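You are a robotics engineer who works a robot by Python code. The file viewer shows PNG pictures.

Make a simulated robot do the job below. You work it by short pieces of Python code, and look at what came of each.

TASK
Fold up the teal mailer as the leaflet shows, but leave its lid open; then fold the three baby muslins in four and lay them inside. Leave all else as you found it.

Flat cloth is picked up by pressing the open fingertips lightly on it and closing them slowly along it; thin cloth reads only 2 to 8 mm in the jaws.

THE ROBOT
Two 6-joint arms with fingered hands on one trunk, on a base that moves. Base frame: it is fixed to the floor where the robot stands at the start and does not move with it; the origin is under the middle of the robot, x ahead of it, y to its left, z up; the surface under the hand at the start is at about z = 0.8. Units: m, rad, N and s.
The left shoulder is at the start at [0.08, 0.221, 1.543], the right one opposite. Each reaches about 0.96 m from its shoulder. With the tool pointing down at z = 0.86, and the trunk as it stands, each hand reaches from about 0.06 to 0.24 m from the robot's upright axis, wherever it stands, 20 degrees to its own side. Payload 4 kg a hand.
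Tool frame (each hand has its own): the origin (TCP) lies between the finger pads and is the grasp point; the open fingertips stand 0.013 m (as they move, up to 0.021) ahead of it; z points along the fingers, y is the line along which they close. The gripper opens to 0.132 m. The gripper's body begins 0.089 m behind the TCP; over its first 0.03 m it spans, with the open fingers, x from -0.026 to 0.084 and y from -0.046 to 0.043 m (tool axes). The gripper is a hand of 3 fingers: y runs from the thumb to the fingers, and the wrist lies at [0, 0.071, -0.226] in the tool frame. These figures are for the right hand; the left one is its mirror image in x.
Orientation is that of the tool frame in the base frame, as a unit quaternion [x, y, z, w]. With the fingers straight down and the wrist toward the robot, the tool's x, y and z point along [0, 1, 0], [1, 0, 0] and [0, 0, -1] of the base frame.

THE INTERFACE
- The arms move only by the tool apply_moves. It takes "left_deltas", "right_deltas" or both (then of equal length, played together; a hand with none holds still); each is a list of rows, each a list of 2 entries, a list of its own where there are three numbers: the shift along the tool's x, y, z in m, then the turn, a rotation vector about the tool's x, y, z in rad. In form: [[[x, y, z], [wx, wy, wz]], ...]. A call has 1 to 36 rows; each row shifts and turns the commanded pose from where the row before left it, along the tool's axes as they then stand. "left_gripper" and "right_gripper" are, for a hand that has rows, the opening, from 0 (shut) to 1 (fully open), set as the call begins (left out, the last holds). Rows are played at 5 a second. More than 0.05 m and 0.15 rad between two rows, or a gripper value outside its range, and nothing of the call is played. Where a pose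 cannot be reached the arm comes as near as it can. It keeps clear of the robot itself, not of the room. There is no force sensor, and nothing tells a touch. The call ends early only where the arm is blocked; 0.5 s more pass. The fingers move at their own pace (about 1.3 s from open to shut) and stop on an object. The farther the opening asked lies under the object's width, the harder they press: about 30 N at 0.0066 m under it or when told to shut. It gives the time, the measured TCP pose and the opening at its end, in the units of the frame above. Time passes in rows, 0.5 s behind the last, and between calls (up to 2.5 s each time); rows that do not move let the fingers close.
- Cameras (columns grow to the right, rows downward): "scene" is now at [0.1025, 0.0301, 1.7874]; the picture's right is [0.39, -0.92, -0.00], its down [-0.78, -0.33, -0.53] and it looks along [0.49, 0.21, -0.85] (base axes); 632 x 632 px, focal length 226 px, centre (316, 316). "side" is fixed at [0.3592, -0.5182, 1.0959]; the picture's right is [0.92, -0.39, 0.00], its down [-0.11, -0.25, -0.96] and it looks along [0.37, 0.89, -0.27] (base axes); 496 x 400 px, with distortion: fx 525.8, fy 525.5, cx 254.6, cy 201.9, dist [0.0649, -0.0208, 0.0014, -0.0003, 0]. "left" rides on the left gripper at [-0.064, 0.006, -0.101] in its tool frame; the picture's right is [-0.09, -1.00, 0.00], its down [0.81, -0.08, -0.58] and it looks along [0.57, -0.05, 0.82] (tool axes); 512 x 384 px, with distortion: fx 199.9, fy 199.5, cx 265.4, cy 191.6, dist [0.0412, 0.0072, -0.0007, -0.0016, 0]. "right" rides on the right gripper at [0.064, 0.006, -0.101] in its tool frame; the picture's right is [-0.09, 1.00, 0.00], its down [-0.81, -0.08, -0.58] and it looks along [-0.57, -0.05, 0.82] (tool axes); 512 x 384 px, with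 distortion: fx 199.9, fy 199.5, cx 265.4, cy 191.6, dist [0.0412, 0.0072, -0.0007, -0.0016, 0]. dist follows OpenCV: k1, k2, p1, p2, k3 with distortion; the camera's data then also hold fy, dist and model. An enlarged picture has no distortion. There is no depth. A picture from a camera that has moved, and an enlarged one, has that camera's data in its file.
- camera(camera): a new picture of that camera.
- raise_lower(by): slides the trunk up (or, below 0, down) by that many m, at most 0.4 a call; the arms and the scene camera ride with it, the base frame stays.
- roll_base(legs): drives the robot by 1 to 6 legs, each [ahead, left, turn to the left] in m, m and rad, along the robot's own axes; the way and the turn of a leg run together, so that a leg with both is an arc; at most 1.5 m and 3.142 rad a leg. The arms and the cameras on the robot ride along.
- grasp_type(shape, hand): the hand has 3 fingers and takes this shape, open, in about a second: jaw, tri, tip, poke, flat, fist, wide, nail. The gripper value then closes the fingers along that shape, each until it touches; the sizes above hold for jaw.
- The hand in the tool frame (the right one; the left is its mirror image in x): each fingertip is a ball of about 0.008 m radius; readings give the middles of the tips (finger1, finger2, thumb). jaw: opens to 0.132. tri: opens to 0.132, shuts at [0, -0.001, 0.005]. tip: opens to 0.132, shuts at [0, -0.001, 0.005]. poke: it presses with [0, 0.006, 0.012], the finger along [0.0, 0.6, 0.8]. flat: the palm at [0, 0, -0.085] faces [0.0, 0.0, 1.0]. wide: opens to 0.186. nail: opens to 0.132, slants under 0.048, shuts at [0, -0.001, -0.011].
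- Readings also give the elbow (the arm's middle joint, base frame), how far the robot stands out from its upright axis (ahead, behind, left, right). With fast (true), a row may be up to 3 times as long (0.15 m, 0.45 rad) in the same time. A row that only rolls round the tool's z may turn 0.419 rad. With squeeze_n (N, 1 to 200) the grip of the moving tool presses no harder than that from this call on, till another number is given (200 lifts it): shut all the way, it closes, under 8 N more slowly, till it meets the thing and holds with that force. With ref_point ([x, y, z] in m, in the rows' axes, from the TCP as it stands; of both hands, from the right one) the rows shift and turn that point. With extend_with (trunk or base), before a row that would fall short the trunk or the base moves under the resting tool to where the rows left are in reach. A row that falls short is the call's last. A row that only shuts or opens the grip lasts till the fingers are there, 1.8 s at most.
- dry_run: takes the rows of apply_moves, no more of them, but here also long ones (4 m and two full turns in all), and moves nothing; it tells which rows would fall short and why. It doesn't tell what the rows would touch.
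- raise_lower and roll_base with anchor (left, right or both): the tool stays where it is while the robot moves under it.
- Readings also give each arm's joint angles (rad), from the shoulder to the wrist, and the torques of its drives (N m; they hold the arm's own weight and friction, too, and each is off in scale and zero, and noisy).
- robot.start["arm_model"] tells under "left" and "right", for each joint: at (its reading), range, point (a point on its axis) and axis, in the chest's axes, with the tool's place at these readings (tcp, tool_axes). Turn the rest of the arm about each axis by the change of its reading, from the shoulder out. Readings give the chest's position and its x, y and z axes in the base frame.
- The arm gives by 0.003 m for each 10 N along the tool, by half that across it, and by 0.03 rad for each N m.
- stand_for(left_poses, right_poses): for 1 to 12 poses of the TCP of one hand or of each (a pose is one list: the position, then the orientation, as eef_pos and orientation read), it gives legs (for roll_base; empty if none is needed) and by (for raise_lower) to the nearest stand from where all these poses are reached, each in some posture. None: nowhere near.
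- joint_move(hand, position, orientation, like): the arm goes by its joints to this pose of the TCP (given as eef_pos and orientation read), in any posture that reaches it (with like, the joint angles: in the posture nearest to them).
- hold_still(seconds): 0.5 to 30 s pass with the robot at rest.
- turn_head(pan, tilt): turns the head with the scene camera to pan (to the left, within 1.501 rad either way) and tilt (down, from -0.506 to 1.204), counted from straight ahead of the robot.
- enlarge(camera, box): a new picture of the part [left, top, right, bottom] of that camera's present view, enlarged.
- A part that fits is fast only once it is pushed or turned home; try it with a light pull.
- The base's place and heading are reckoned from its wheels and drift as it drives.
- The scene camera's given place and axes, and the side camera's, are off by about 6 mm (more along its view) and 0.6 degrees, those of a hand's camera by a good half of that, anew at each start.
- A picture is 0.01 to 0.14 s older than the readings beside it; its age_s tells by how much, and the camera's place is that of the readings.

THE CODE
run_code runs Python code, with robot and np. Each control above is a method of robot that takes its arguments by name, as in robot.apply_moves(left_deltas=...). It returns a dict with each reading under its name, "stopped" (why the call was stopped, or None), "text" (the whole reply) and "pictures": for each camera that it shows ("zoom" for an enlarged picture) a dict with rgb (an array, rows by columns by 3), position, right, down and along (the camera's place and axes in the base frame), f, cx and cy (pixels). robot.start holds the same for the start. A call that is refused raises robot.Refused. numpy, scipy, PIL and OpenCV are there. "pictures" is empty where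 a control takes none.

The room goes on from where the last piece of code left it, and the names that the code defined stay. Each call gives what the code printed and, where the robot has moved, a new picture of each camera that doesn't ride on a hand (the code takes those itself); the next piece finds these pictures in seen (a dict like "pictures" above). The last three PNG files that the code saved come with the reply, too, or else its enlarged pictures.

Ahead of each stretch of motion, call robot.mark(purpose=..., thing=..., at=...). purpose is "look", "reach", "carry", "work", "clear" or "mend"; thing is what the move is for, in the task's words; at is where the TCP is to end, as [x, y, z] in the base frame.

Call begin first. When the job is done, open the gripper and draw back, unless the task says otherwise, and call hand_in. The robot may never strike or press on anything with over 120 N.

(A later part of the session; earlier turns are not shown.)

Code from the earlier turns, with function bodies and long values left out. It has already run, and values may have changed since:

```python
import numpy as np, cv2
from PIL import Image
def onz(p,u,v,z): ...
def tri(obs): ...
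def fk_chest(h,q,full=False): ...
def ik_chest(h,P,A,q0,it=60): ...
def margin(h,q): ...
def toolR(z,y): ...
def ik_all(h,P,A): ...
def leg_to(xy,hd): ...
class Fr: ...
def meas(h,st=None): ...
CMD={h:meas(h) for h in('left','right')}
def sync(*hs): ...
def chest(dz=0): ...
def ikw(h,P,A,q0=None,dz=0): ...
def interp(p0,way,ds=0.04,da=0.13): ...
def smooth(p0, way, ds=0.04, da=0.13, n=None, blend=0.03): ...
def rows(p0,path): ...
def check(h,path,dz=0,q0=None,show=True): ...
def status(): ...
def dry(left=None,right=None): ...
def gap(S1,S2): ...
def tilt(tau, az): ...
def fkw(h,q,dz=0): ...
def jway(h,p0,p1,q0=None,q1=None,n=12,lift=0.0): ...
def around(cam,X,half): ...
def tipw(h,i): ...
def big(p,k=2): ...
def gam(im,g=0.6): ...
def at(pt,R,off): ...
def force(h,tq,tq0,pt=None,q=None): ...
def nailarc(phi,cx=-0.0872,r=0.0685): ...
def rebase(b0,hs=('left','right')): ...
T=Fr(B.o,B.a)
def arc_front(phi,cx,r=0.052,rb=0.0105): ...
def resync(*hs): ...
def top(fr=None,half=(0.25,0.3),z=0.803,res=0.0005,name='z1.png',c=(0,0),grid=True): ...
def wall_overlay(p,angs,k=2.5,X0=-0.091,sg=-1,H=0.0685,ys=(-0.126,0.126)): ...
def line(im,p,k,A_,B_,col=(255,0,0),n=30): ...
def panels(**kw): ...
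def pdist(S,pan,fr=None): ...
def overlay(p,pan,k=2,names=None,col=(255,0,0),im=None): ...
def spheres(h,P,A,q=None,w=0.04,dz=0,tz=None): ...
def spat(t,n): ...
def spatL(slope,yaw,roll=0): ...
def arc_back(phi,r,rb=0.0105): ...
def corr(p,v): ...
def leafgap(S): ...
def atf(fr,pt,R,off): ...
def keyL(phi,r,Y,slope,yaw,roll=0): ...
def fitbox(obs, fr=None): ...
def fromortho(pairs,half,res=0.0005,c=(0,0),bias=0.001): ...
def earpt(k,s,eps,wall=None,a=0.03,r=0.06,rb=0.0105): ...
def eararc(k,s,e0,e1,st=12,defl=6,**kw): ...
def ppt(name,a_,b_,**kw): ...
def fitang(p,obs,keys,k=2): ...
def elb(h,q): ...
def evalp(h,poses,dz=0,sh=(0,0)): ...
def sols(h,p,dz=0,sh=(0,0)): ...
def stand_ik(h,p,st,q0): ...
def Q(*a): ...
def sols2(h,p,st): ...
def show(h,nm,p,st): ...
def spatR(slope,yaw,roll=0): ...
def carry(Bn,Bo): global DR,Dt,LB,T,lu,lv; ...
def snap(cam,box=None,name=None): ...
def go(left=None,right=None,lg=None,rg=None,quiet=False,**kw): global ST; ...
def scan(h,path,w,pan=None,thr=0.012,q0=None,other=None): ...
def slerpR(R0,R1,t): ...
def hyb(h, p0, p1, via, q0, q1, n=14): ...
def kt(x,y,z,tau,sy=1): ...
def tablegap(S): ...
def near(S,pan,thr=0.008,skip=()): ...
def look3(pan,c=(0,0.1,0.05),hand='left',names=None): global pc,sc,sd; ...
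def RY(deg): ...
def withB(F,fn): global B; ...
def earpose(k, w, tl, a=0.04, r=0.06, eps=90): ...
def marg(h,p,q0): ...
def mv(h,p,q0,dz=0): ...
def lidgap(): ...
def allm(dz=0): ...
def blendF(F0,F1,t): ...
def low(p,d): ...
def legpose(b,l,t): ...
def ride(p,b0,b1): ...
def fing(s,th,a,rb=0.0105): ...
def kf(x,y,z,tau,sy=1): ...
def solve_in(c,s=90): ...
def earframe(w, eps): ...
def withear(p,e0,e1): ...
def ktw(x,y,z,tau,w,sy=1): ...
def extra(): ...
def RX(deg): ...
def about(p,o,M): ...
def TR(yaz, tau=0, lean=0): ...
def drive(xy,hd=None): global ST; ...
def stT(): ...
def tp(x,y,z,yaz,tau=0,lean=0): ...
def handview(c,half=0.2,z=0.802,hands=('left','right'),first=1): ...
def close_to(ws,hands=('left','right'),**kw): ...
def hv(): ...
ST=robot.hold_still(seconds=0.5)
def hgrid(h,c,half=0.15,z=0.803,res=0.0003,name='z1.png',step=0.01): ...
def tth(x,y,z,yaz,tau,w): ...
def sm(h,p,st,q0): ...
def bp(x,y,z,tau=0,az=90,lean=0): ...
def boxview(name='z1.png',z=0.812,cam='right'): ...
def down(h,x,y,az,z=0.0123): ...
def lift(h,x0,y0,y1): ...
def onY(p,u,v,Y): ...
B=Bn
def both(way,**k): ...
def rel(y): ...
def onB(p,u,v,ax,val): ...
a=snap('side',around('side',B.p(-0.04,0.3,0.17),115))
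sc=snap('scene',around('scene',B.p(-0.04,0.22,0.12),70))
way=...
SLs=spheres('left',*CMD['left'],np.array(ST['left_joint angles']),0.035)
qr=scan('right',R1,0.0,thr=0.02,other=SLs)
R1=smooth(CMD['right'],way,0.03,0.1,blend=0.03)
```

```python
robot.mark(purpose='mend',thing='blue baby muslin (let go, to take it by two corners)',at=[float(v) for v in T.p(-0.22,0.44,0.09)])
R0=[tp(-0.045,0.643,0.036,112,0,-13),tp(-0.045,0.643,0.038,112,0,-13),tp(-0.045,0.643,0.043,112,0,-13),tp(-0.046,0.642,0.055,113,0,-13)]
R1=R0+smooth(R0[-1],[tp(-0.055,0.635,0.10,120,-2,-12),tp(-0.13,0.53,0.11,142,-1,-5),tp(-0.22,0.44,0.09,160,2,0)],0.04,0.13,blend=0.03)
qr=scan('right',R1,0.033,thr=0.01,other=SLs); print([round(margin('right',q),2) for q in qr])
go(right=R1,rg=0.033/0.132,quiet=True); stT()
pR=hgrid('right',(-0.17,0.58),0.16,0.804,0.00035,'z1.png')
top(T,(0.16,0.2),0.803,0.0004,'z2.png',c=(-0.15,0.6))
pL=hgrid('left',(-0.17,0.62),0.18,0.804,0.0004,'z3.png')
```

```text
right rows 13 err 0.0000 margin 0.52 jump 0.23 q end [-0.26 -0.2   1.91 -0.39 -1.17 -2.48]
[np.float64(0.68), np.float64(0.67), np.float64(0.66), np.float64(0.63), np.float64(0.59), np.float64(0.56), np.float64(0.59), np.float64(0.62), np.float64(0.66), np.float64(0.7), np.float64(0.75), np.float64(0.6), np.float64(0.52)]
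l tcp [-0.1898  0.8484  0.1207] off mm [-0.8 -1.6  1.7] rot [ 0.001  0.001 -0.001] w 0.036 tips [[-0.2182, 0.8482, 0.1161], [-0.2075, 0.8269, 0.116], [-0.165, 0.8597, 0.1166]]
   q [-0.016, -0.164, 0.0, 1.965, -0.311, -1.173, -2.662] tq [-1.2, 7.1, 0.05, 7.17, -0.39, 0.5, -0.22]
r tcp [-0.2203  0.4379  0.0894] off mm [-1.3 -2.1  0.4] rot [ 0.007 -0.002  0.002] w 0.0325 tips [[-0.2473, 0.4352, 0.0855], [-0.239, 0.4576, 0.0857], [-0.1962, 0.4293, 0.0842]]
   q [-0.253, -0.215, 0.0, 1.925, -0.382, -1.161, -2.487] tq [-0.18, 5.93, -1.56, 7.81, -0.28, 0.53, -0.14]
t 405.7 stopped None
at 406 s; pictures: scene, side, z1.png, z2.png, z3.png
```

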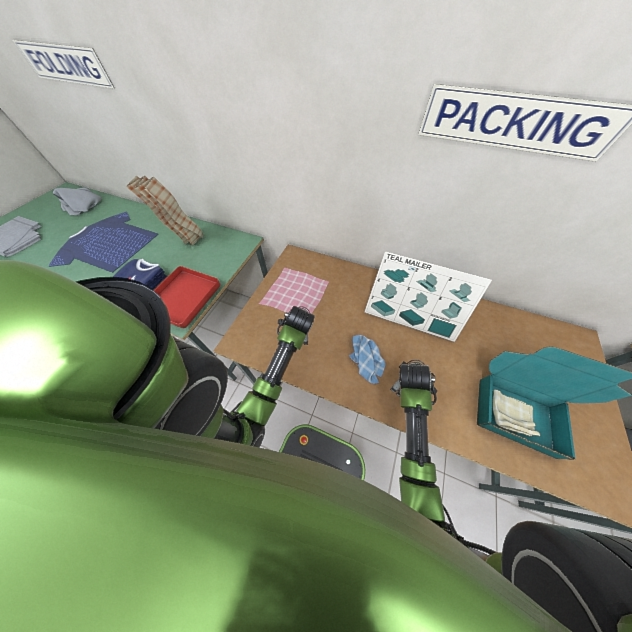

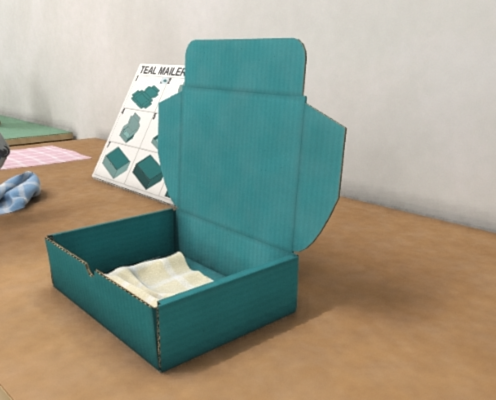

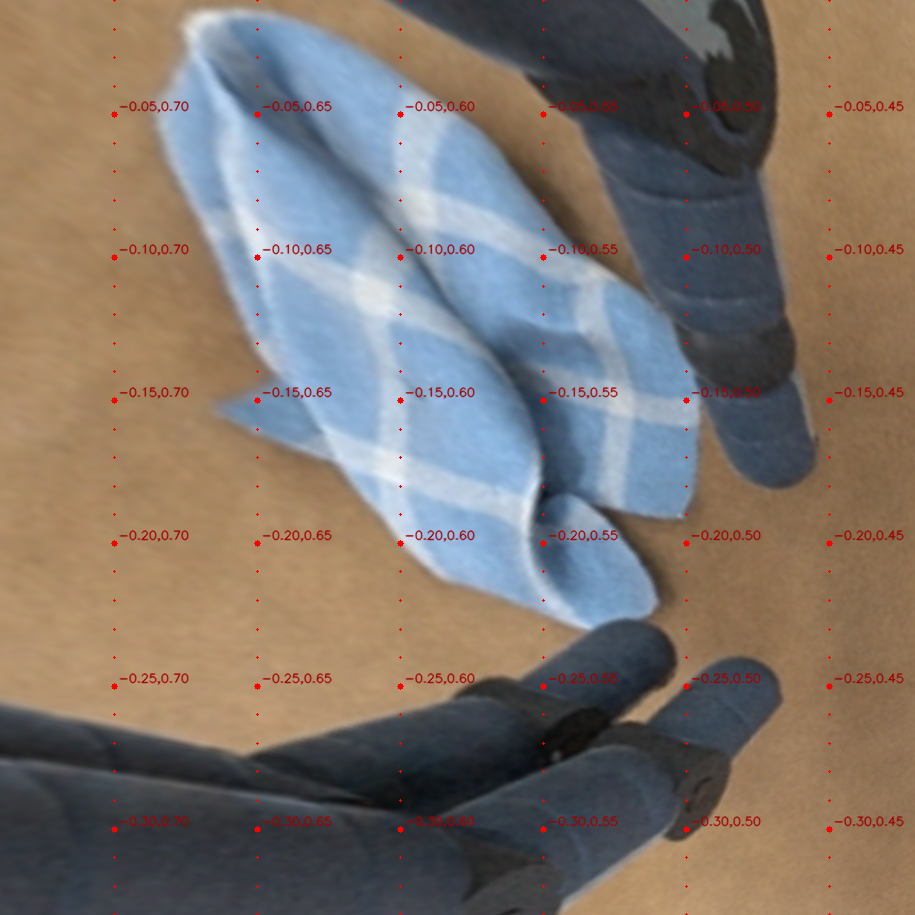

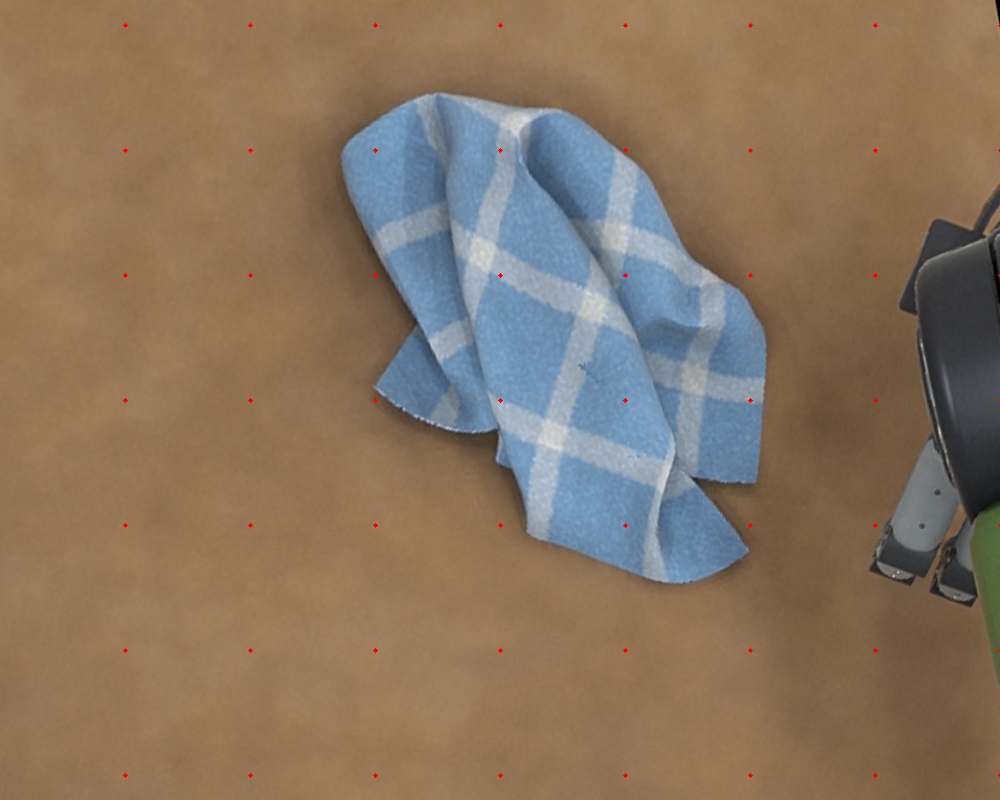

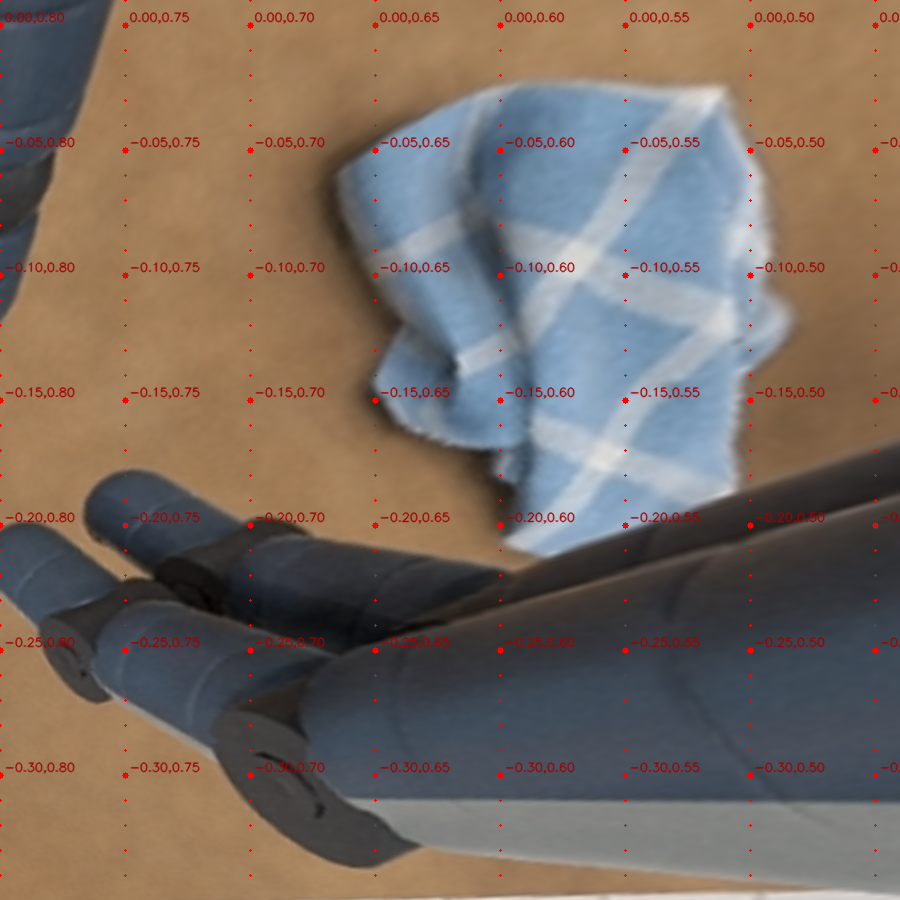

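```python
pr=snap('right',around('right',T.p(-0.19,0.53,0.015),75)); Image.fromarray(big(pr,2)).save('z1.png')
sc=snap('scene',around('scene',T.p(-0.15,0.565,0.015),28)); Image.fromarray(big(sc,2)).save('z2.png')
a=snap('side',[0,155,75,225]); Image.fromarray(big(a,2)).save('z3.png')
```

```text
at 406 s; pictures: z1.png, z2.png, z3.png
```

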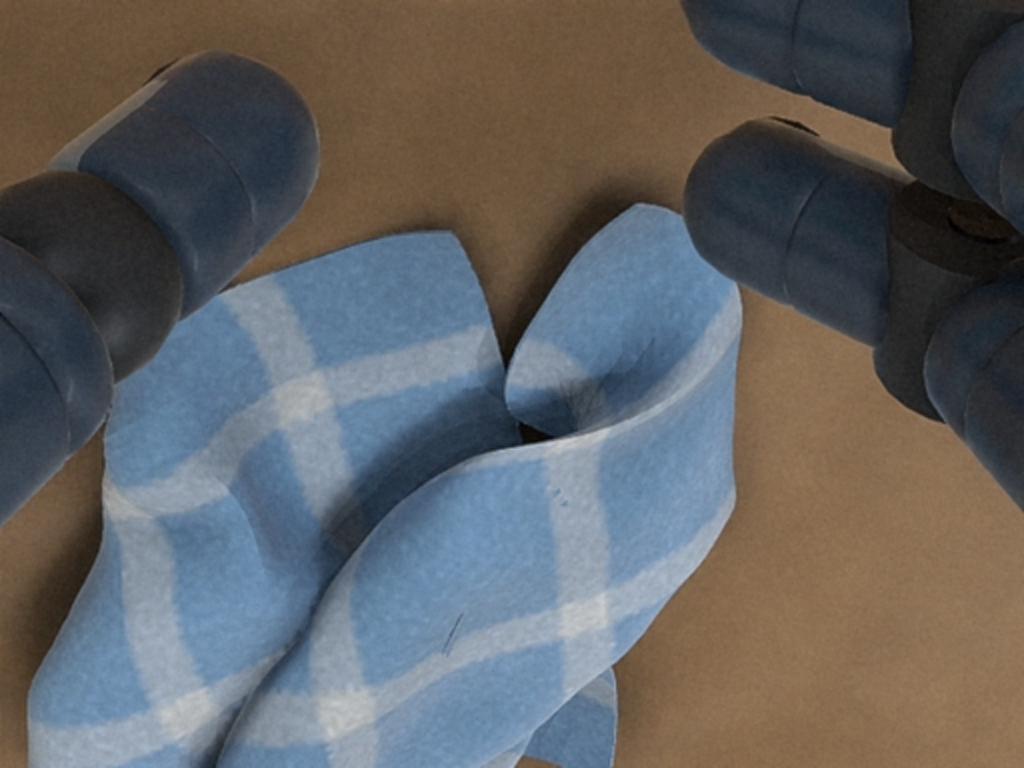

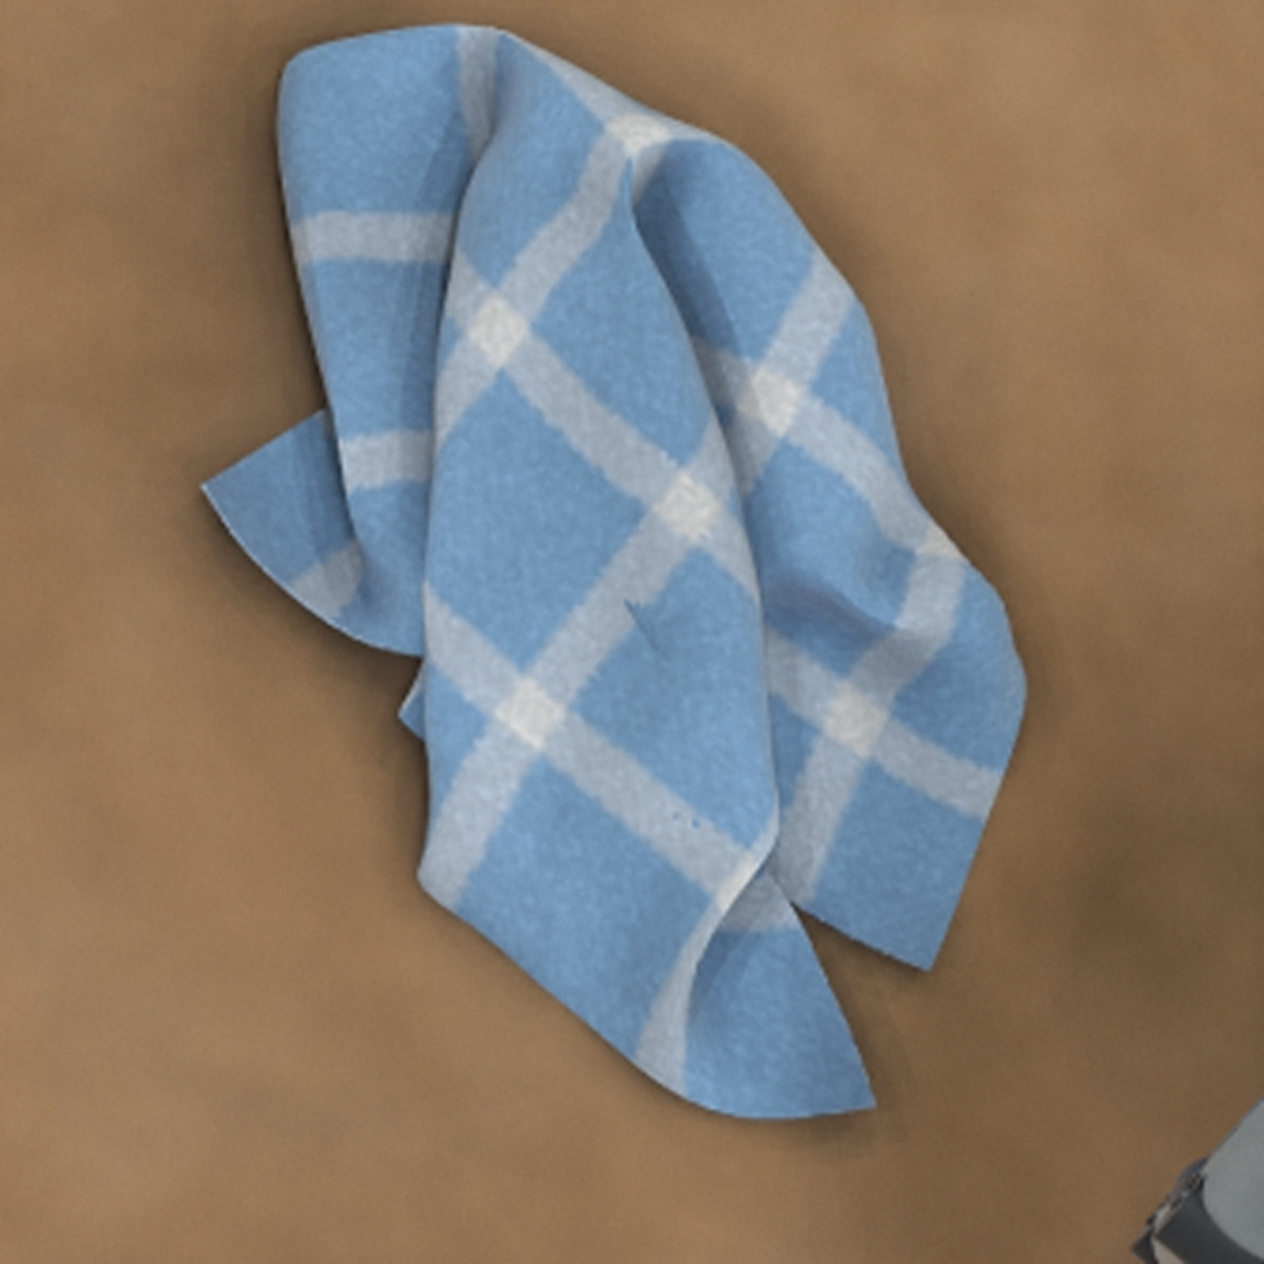

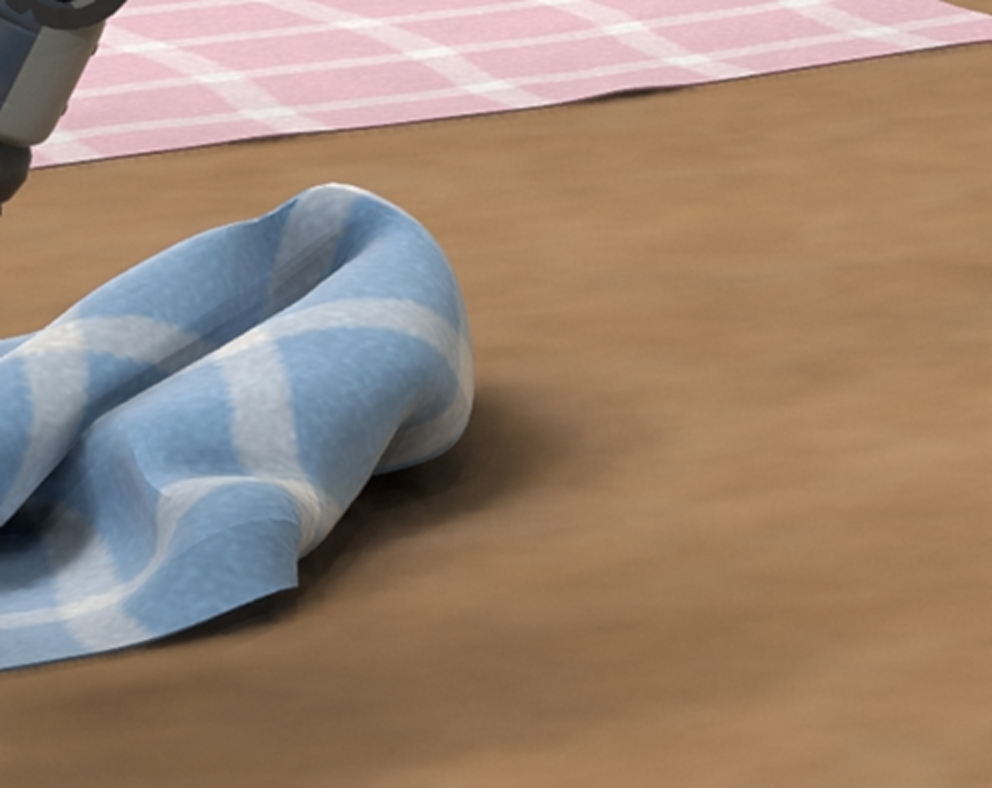

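```python
for nm,a_,b_ in[('A tip',(453,232),(930,970)),('A cross',(303,398),(857,718)),('A e1',(492,345),(790,890)),('A e2',(240,287),(993,795)),('B tip',(640,205),(876,1106)),('B cross',(585,437),(738,895)),('B e1',(738,310),(660,1075)),('B e2',(510,365),(785,900)),('x2',(585,617),(535,713)),('B e3',(733,510),(440,895)),('x3',(345,712),(690,510))]:
    X,e=tri([(pr,a_[0]/2,a_[1]/2),(sc,b_[0]/2,b_[1]/2)]); print(nm,T.inv(X).round(3),np.round(e,1),'right on z=.003',T.inv(onz(pr,a_[0]/2,a_[1]/2,0.803)).round(3))
```

```text
A tip [-0.19   0.498  0.012] [10.2  9.4] right on z=.003 [-0.191  0.503  0.003]
A cross [-0.147  0.523  0.007] [11.5 11.1] right on z=.003 [-0.15   0.525  0.003]
A e1 [-0.184  0.525  0.009] [10.1  9.9] right on z=.003 [-0.186  0.529  0.003]
A e2 [-0.151  0.496  0.006] [9.7 8.9] right on z=.003 [-0.153  0.497  0.003]
B tip [-0.22   0.502  0.019] [10.1  9.2] right on z=.003 [-0.221  0.512  0.003]
B cross [-0.196  0.536  0.027] [9.5 9.1] right on z=.003 [-0.193  0.557  0.003]
B e1 [-0.226  0.537  0.009] [9.2 9.2] right on z=.003 [-0.229  0.541  0.003]
B e2 [-0.188  0.526  0.014] [7.9 7.6] right on z=.003 [-0.187  0.534  0.003]
x2 [-0.178  0.579  0.027] [ 9.8 10.1] right on z=.003 [-0.173  0.606  0.003]
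B e3 [-0.21   0.584  0.009] [7.2 7.8] right on z=.003 [-0.211  0.589  0.003]
x3 [-0.135  0.566  0.041] [10.1  9.6] right on z=.003 [-0.112  0.612  0.003]
at 406 s; pictures: none, as the robot has not moved
```

```python
ql0=np.array(ST['left_joint angles'])
print([(az,marg('left',tp(-0.211,0.527,0.0125,az,2,0),ql0),marg('left',tp(-0.211,0.527,0.06,az,2,0),ql0)) for az in(215,230,245,260)])
AZB=242
Lw=[tp(-0.205,0.68,0.10,222,1,0),tp(-0.212,0.56,0.07,237,2,0),tp(-0.212,0.53,0.05,AZB,2,0)]
Rw=[tp(-0.22,0.29,0.105,135,2,0)]
Lp=smooth(CMD['left'],Lw,0.04,0.13); Rp=smooth(CMD['right'],Rw,0.04,0.13,n=6); Rp=Rp+[Rp[-1]]*(len(Lp)-len(Rp))
qr=scan('right',Rp,0.033); SR=[spheres('right',P,A,q,0.033) for (P,A),q in zip(Rp,qr)]
ql=scan('left',Lp,0.024,other=SR)
print([round(gap(spheres('left',P,A,q,0.024),S),3) for (P,A),q,S in zip(Lp,ql,SR)])
dry(Lp,Rp)
```

```text
[(215, '0.64/0.21', '0.52/0.21'), (230, '0.50/0.21', '0.38/0.21'), (245, '0.37/0.21', '0.24/0.21'), (260, '0.26/0.22', '0.12/0.22')]
right rows 10 err 0.0000 margin 0.53 jump 0.08 q end [ 0.15 -0.17  1.93 -0.4  -1.22 -2.47]
left rows 10 err 0.0000 margin 0.29 jump 0.18 q end [-0.8   0.29  1.22 -0.63 -1.72 -1.28]
[np.float64(0.232), np.float64(0.217), np.float64(0.202), np.float64(0.188), np.float64(0.174), np.float64(0.149), np.float64(0.112), np.float64(0.076), np.float64(0.044), np.float64(0.032)]
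every row is in reach
left fingertips at the last pose, as now bent (base frame): [[0.228, 0.53, 0.845], [0.252, 0.528, 0.845], [0.247, 0.581, 0.845]]
right fingertips at the last pose, as now bent (base frame): [[0.293, 0.325, 0.899], [0.302, 0.347, 0.9], [0.344, 0.315, 0.899]]
at 406 s; pictures: scene, side
```

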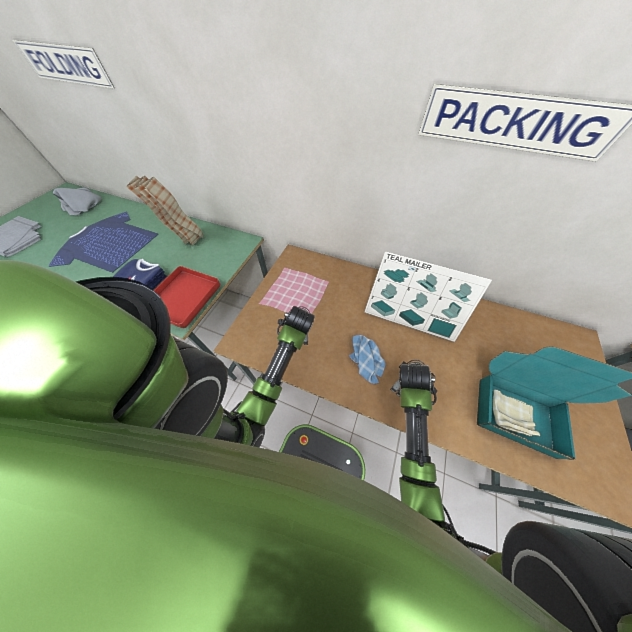

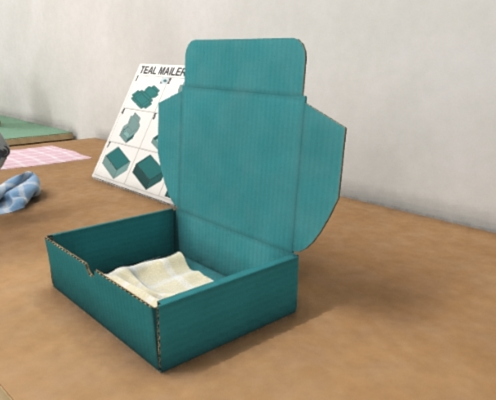

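```python
robot.mark(purpose='mend',thing='blue baby muslin (take its left corner)',at=[float(v) for v in T.p(-0.212,0.527,0.0125)])
Rw=[tp(-0.22,0.275,0.105,138,2,0)]
Rp=smooth(CMD['right'],Rw,0.04,0.13,n=6); Rp=Rp+[Rp[-1]]*(len(Lp)-len(Rp)); qr=scan('right',Rp,0.033,thr=0.03)
print(gap(spheres('left',*Lp[-1],ql[-1],0.024),spheres('right',*Rp[-1],qr[-1],0.033)))
go(Lp,Rp,lg=0.024/0.132,quiet=True); stT()
pL=hgrid('left',(-0.19,0.54),0.075,0.806,0.00017,'z1.png')
Image.fromarray(big(snap('left'),2)).save('z2.png')
```

```text
right rows 10 err 0.0000 margin 0.42 jump 0.10 q end [ 0.2  -0.17  1.93 -0.34 -1.18 -2.58]
0.04836578581528411
l tcp [-0.2121  0.5283  0.0497] off mm [-1.1 -1.7  0.7] rot [ 0.002 -0.001  0.001] w 0.0248 tips [[-0.2321, 0.516, 0.0454], [-0.2111, 0.5045, 0.0461], [-0.2027, 0.546, 0.045]]
   q [-0.817, 0.283, 0.0, 1.239, -0.635, -1.731, -1.279] tq [-0.69, 14.56, 0.11, 6.7, -0.55, -0.13, -0.24]
r tcp [-0.2207  0.2728  0.1032] off mm [-1.7 -2.2 -0.8] rot [ 0.002 -0.003 -0.002] w 0.0325 tips [[-0.2467, 0.2805, 0.0993], [-0.2306, 0.2981, 0.0995], [-0.2016, 0.2556, 0.098]]
   q [0.216, -0.187, 0.0, 1.941, -0.335, -1.178, -2.587] tq [-0.14, 7.46, -1.25, 6.92, -0.29, 0.39, -0.15]
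t 409.2 stopped None
at 409 s; pictures: scene, side, z1.png, z2.png
```

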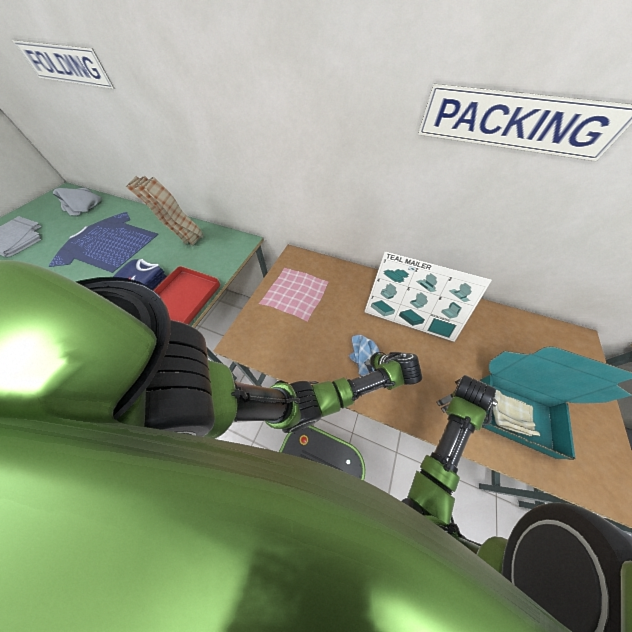

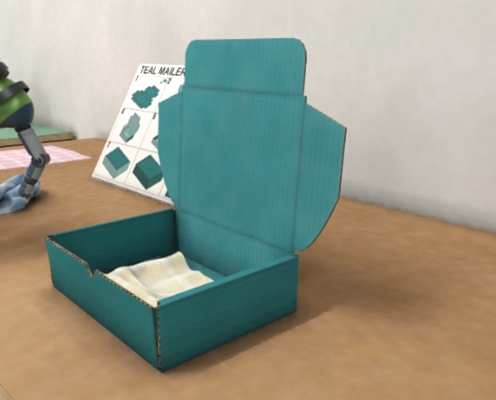

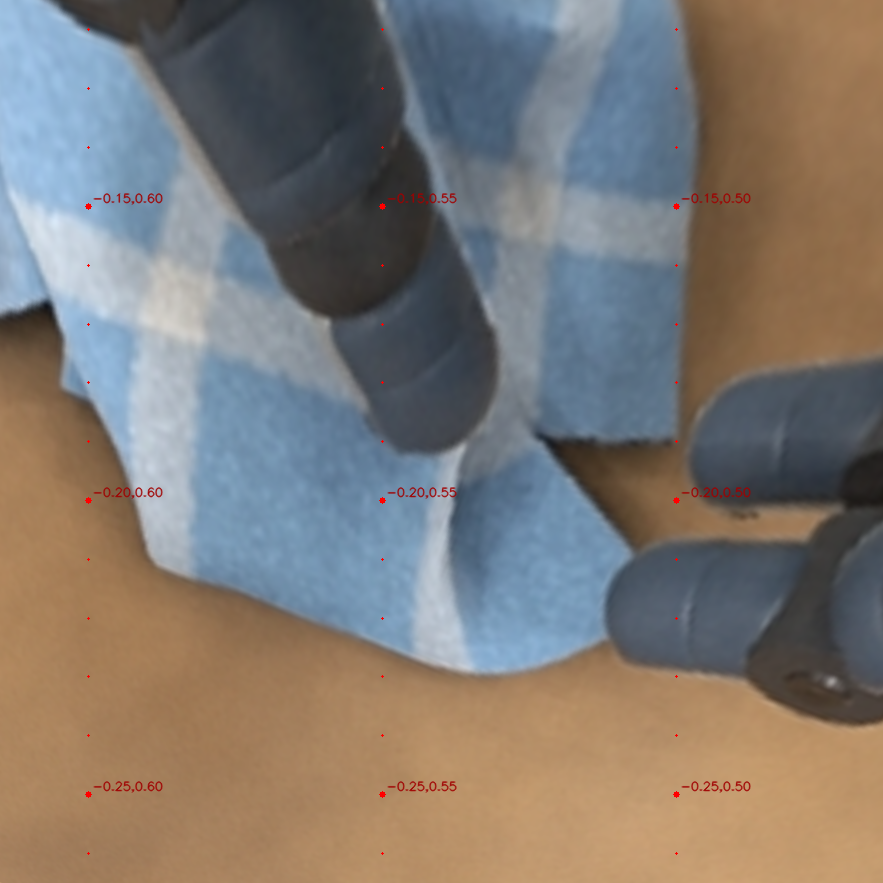

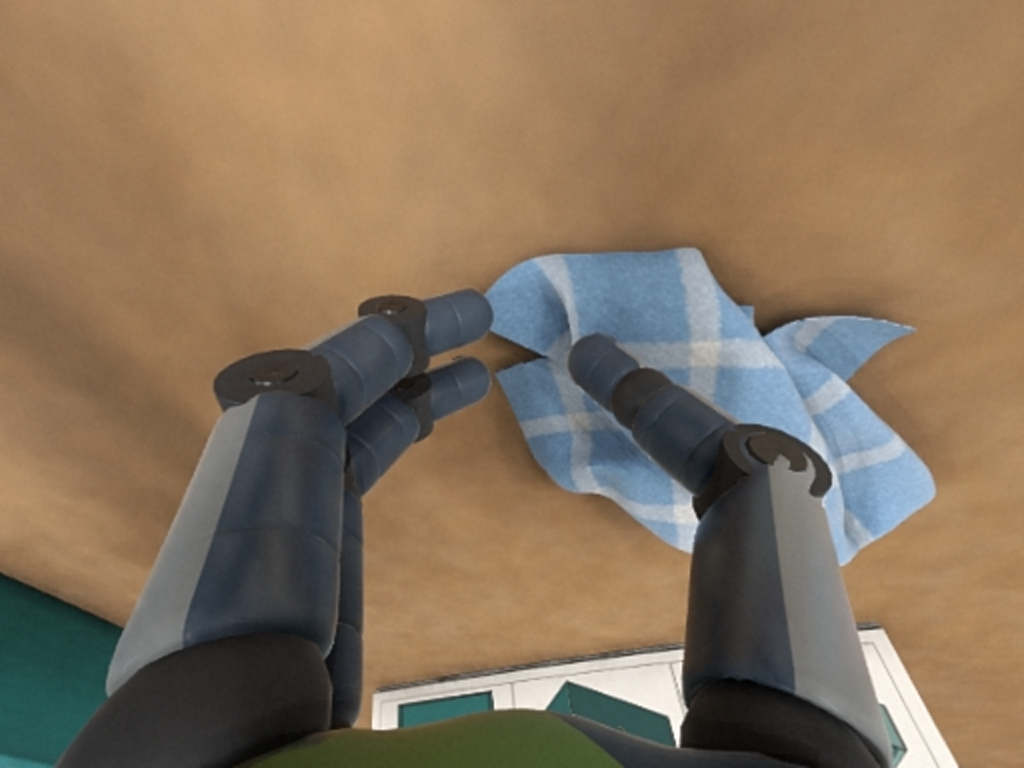

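```python
XB_,YB_,AZB=-0.2095,0.5385,256
Lp=[tp(-0.211,0.533,0.043,248,2,0),tp(XB_,YB_,0.031,255,1.8,0),tp(XB_,YB_,0.021,AZB,1.8,0),tp(XB_,YB_,0.0155,AZB,1.8,0),tp(XB_,YB_,0.0118,AZB,1.8,0)]
check('left',Lp); go(left=Lp,quiet=True); stT()
Image.fromarray(big(snap('left',[165,90,365,240]),2)).save('z1.png')
a=snap('right',around('right',T.p(-0.2,0.53,0.015),40)); Image.fromarray(big(a,2)).save('z2.png')
```

```text
left rows 5 err 0.0000 margin 0.23 jump 0.12 q end [-0.78  0.35  1.02 -0.57 -1.72 -1.02]
l tcp [-0.209   0.5369  0.015 ] off mm [-0.5 -1.6  4.2] rot [ 0.009 -0.003  0.002] w 0.0251 tips [[-0.2254, 0.5201, 0.0105], [-0.2022, 0.5141, 0.0112], [-0.2046, 0.5561, 0.0126]]
   q [-0.789, 0.349, 0.0, 1.037, -0.572, -1.747, -1.019] tq [-1.73, 12.83, 0.04, 3.59, 0.4, 0.82, 0.02]
r tcp [-0.2208  0.2727  0.1035] off mm [-1.8 -2.3 -0.5] rot [ 0.002 -0.003 -0.002] w 0.0325 tips [[-0.2468, 0.2804, 0.0996], [-0.2307, 0.2981, 0.0998], [-0.2018, 0.2556, 0.0983]]
   q [0.216, -0.183, 0.0, 1.939, -0.333, -1.176, -2.587] tq [-0.82, 7.38, -1.21, 7.04, -0.34, 0.4, -0.1]
t 410.8 stopped None
at 411 s; pictures: scene, side, z1.png, z2.png
```

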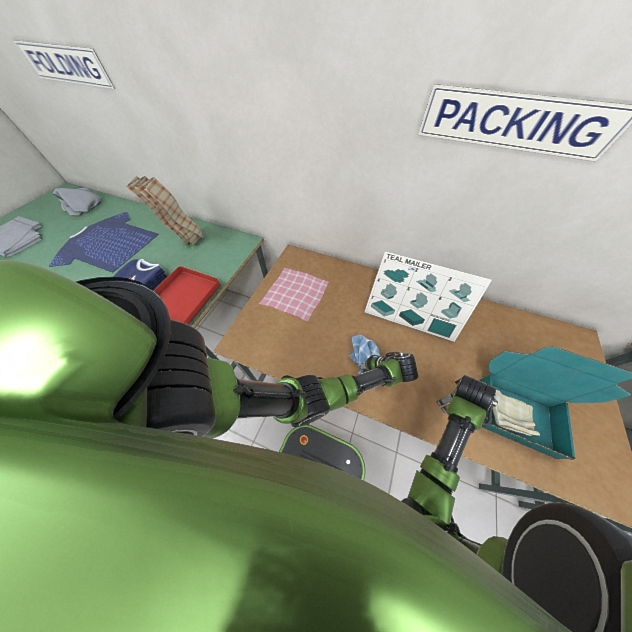

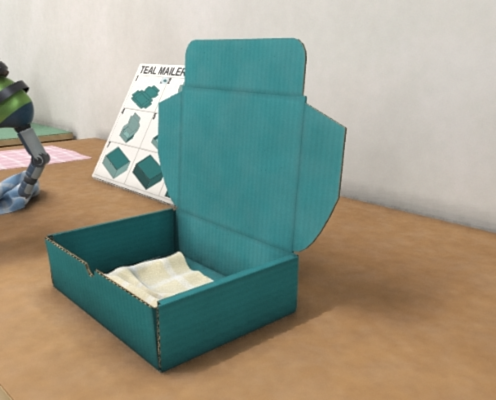

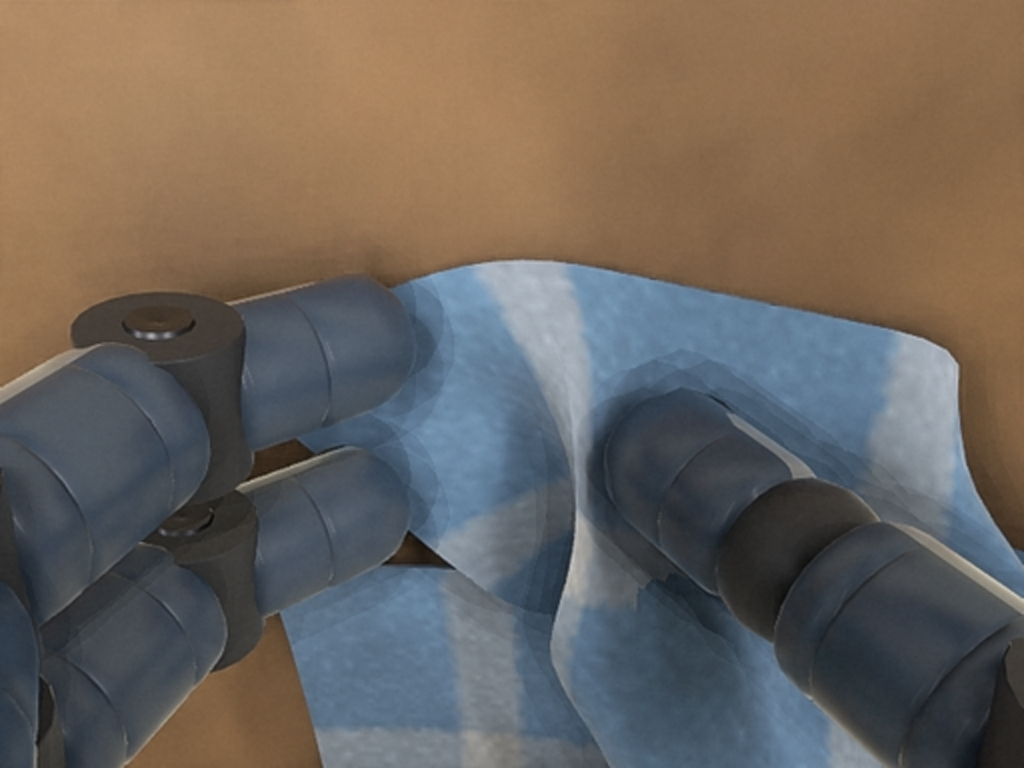

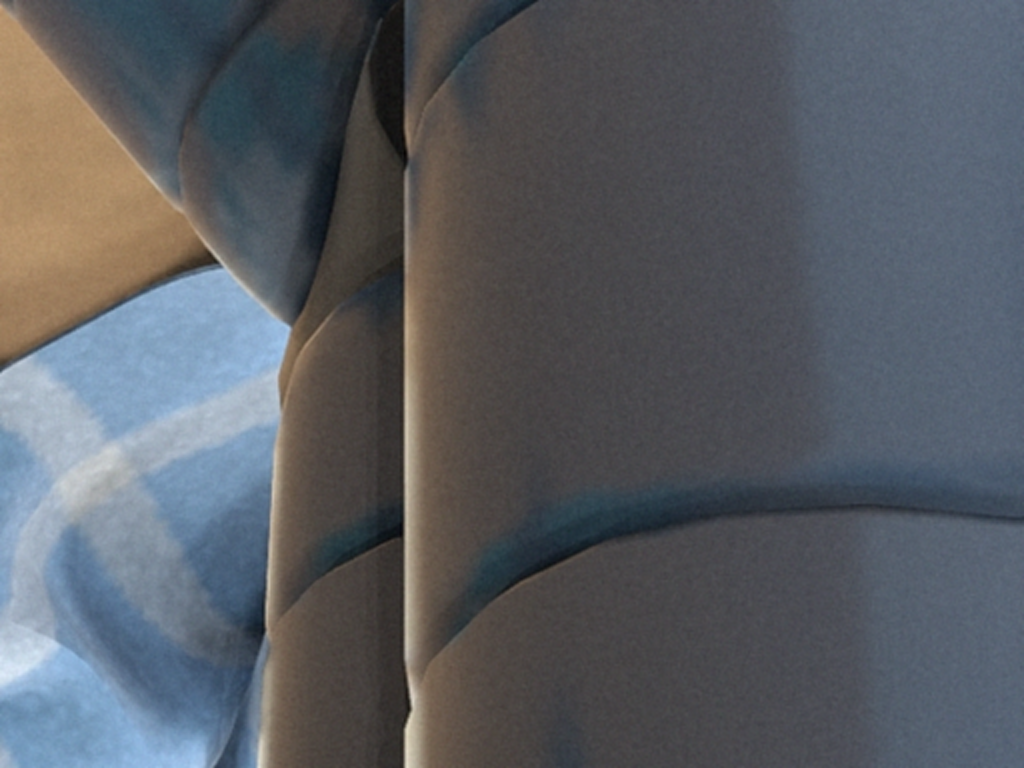

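```python
go(left=[CMD['left']]*5,lg=0,squeeze_n=30,quiet=True); stT()
Image.fromarray(big(snap('left',[165,90,365,240]),2)).save('z1.png')
```

```text
l tcp [-0.2084  0.5339  0.0156] off mm [ 0.1 -4.6  4.8] rot [ 0.001 -0.002  0.002] w 0.0 tips [[-0.2203, 0.5343, 0.009], [-0.1975, 0.5276, 0.0099], [-0.2052, 0.546, 0.0116]]
   q [-0.789, 0.349, 0.0, 1.04, -0.567, -1.744, -1.021] tq [1.01, 9.92, 0.15, 2.88, -0.33, -0.12, -0.2]
r tcp [-0.2209  0.2717  0.1033] off mm [-1.9 -3.3 -0.7] rot [ 0.003 -0.001 -0.004] w 0.0325 tips [[-0.2469, 0.2794, 0.0995], [-0.2308, 0.297, 0.0996], [-0.2019, 0.2545, 0.0981]]
   q [0.216, -0.183, 0.0, 1.939, -0.333, -1.178, -2.587] tq [-0.43, 7.49, -1.44, 7.08, -0.34, 0.5, -0.08]
t 412.5 stopped None
at 412 s; pictures: scene, side, z1.png
```

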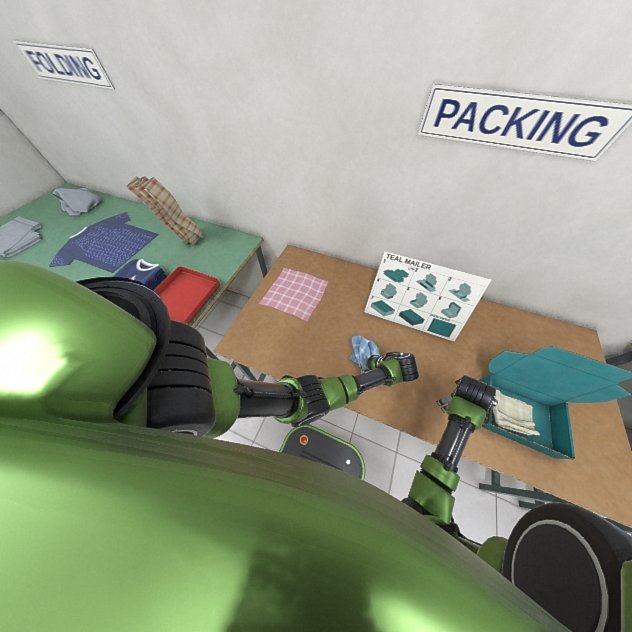

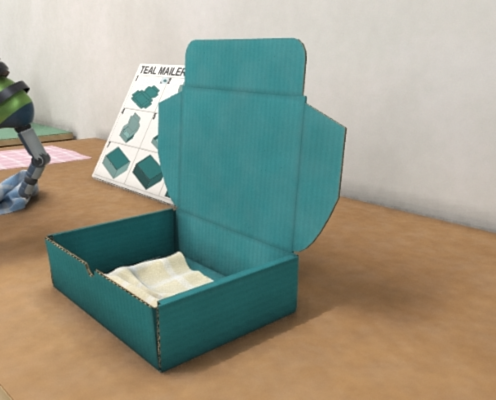

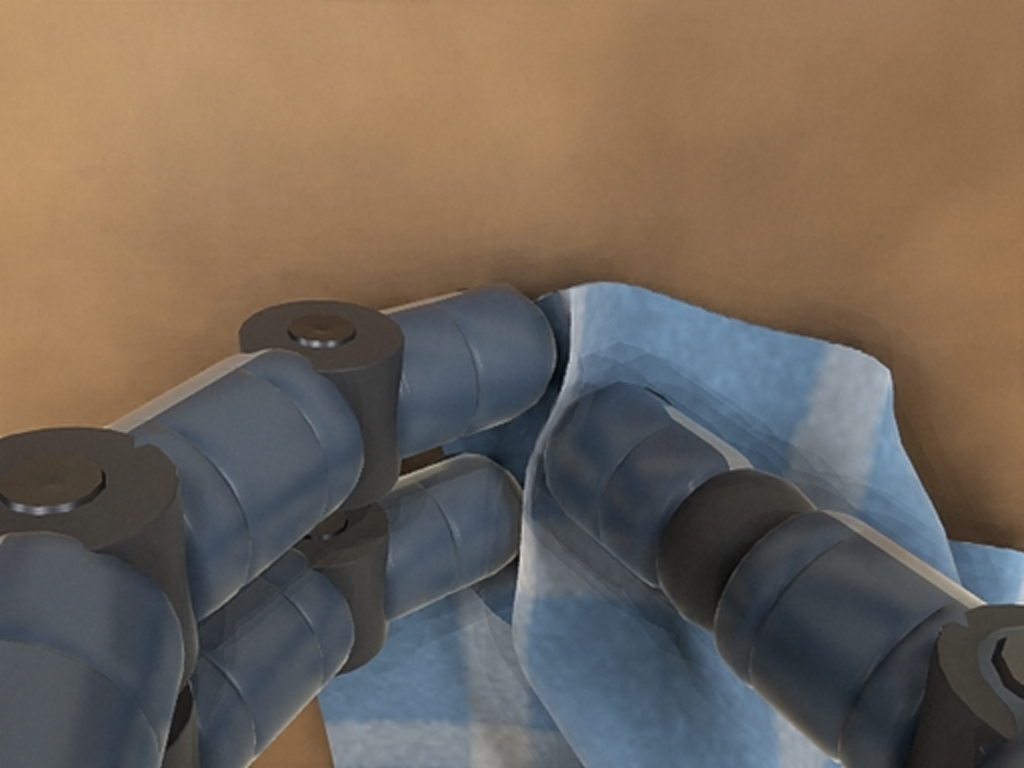

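```python
robot.mark(purpose='mend',thing='blue baby muslin (spread its near edge)',at=[float(v) for v in T.p(-0.21,0.725,0.04)])
L0=[tp(XB_,YB_,0.0135,AZB,1.8,0),tp(XB_,YB_,0.017,AZB,1.8,0),tp(XB_,YB_,0.025,AZB,1.8,0)]
Lp=L0+smooth(L0[-1],[tp(-0.215,0.55,0.045,248,1,0),tp(-0.225,0.60,0.055,228,0,0),tp(-0.222,0.67,0.05,203,0,0),tp(-0.21,0.725,0.04,184,0,0)],0.025,0.11,blend=0.02)
Rp=smooth(CMD['right'],[tp(-0.19,0.45,0.085,165,2,0)],0.03,0.11,n=9); Rp=[CMD['right']]*(len(Lp)-len(Rp))+Rp
qr=check('right',Rp); SR=[spheres('right',P,A,q,0.033) for (P,A),q in zip(Rp,qr)]
ql=check('left',Lp); gs=[round(gap(spheres('left',P,A,q,0.0),S),3) for (P,A),q,S in zip(Lp,ql,SR)]; print(gs)
assert min(gs)>0.03
go(Lp,Rp,quiet=True); stT()
pR=hgrid('right',(-0.17,0.58),0.16,0.804,0.00035,'z1.png')
top(T,(0.16,0.2),0.803,0.0004,'z2.png',c=(-0.15,0.6))
Image.fromarray(big(snap('left'),2)).save('z3.png')
```

```text
right rows 16 err 0.0000 margin 0.43 jump 0.06 q end [-0.26 -0.12  1.82 -0.35 -1.13 -2.56]
left rows 16 err 0.0000 margin 0.24 jump 0.19 q end [-0.33 -0.18  1.73 -0.32 -0.92 -2.63]
[np.float64(0.069), np.float64(0.067), np.float64(0.063), np.float64(0.063), np.float64(0.067), np.float64(0.08), np.float64(0.096), np.float64(0.104), np.float64(0.106), np.float64(0.109), np.float64(0.114), np.float64(0.119), np.float64(0.124), np.float64(0.13), np.float64(0.137), np.float64(0.14)]
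l tcp [-0.2107  0.7235  0.0398] off mm [-1.7 -1.5  0.8] rot [ 0.001 -0.002  0.002] w 0.0 tips [[-0.2106, 0.7357, 0.0361], [-0.2114, 0.7113, 0.0359], [-0.2026, 0.7239, 0.0377]]
   q [-0.349, -0.19, 0.0, 1.752, -0.337, -0.934, -2.608] tq [-0.61, 6.6, 0.38, 7.01, -0.21, 0.37, -0.25]
r tcp [-0.1903  0.4483  0.0841] off mm [-1.3 -1.7  0.1] rot [ 0.007  0.001 -0.003] w 0.0325 tips [[-0.217, 0.4433, 0.0803], [-0.2107, 0.4664, 0.0805], [-0.1656, 0.4416, 0.0788]]
   q [-0.248, -0.136, 0.0, 1.838, -0.333, -1.126, -2.574] tq [-0.64, 7.5, -1.33, 7.2, -0.34, 0.45, -0.08]
t 417.1 stopped None
at 417 s; pictures: scene, side, z1.png, z2.png, z3.png
```

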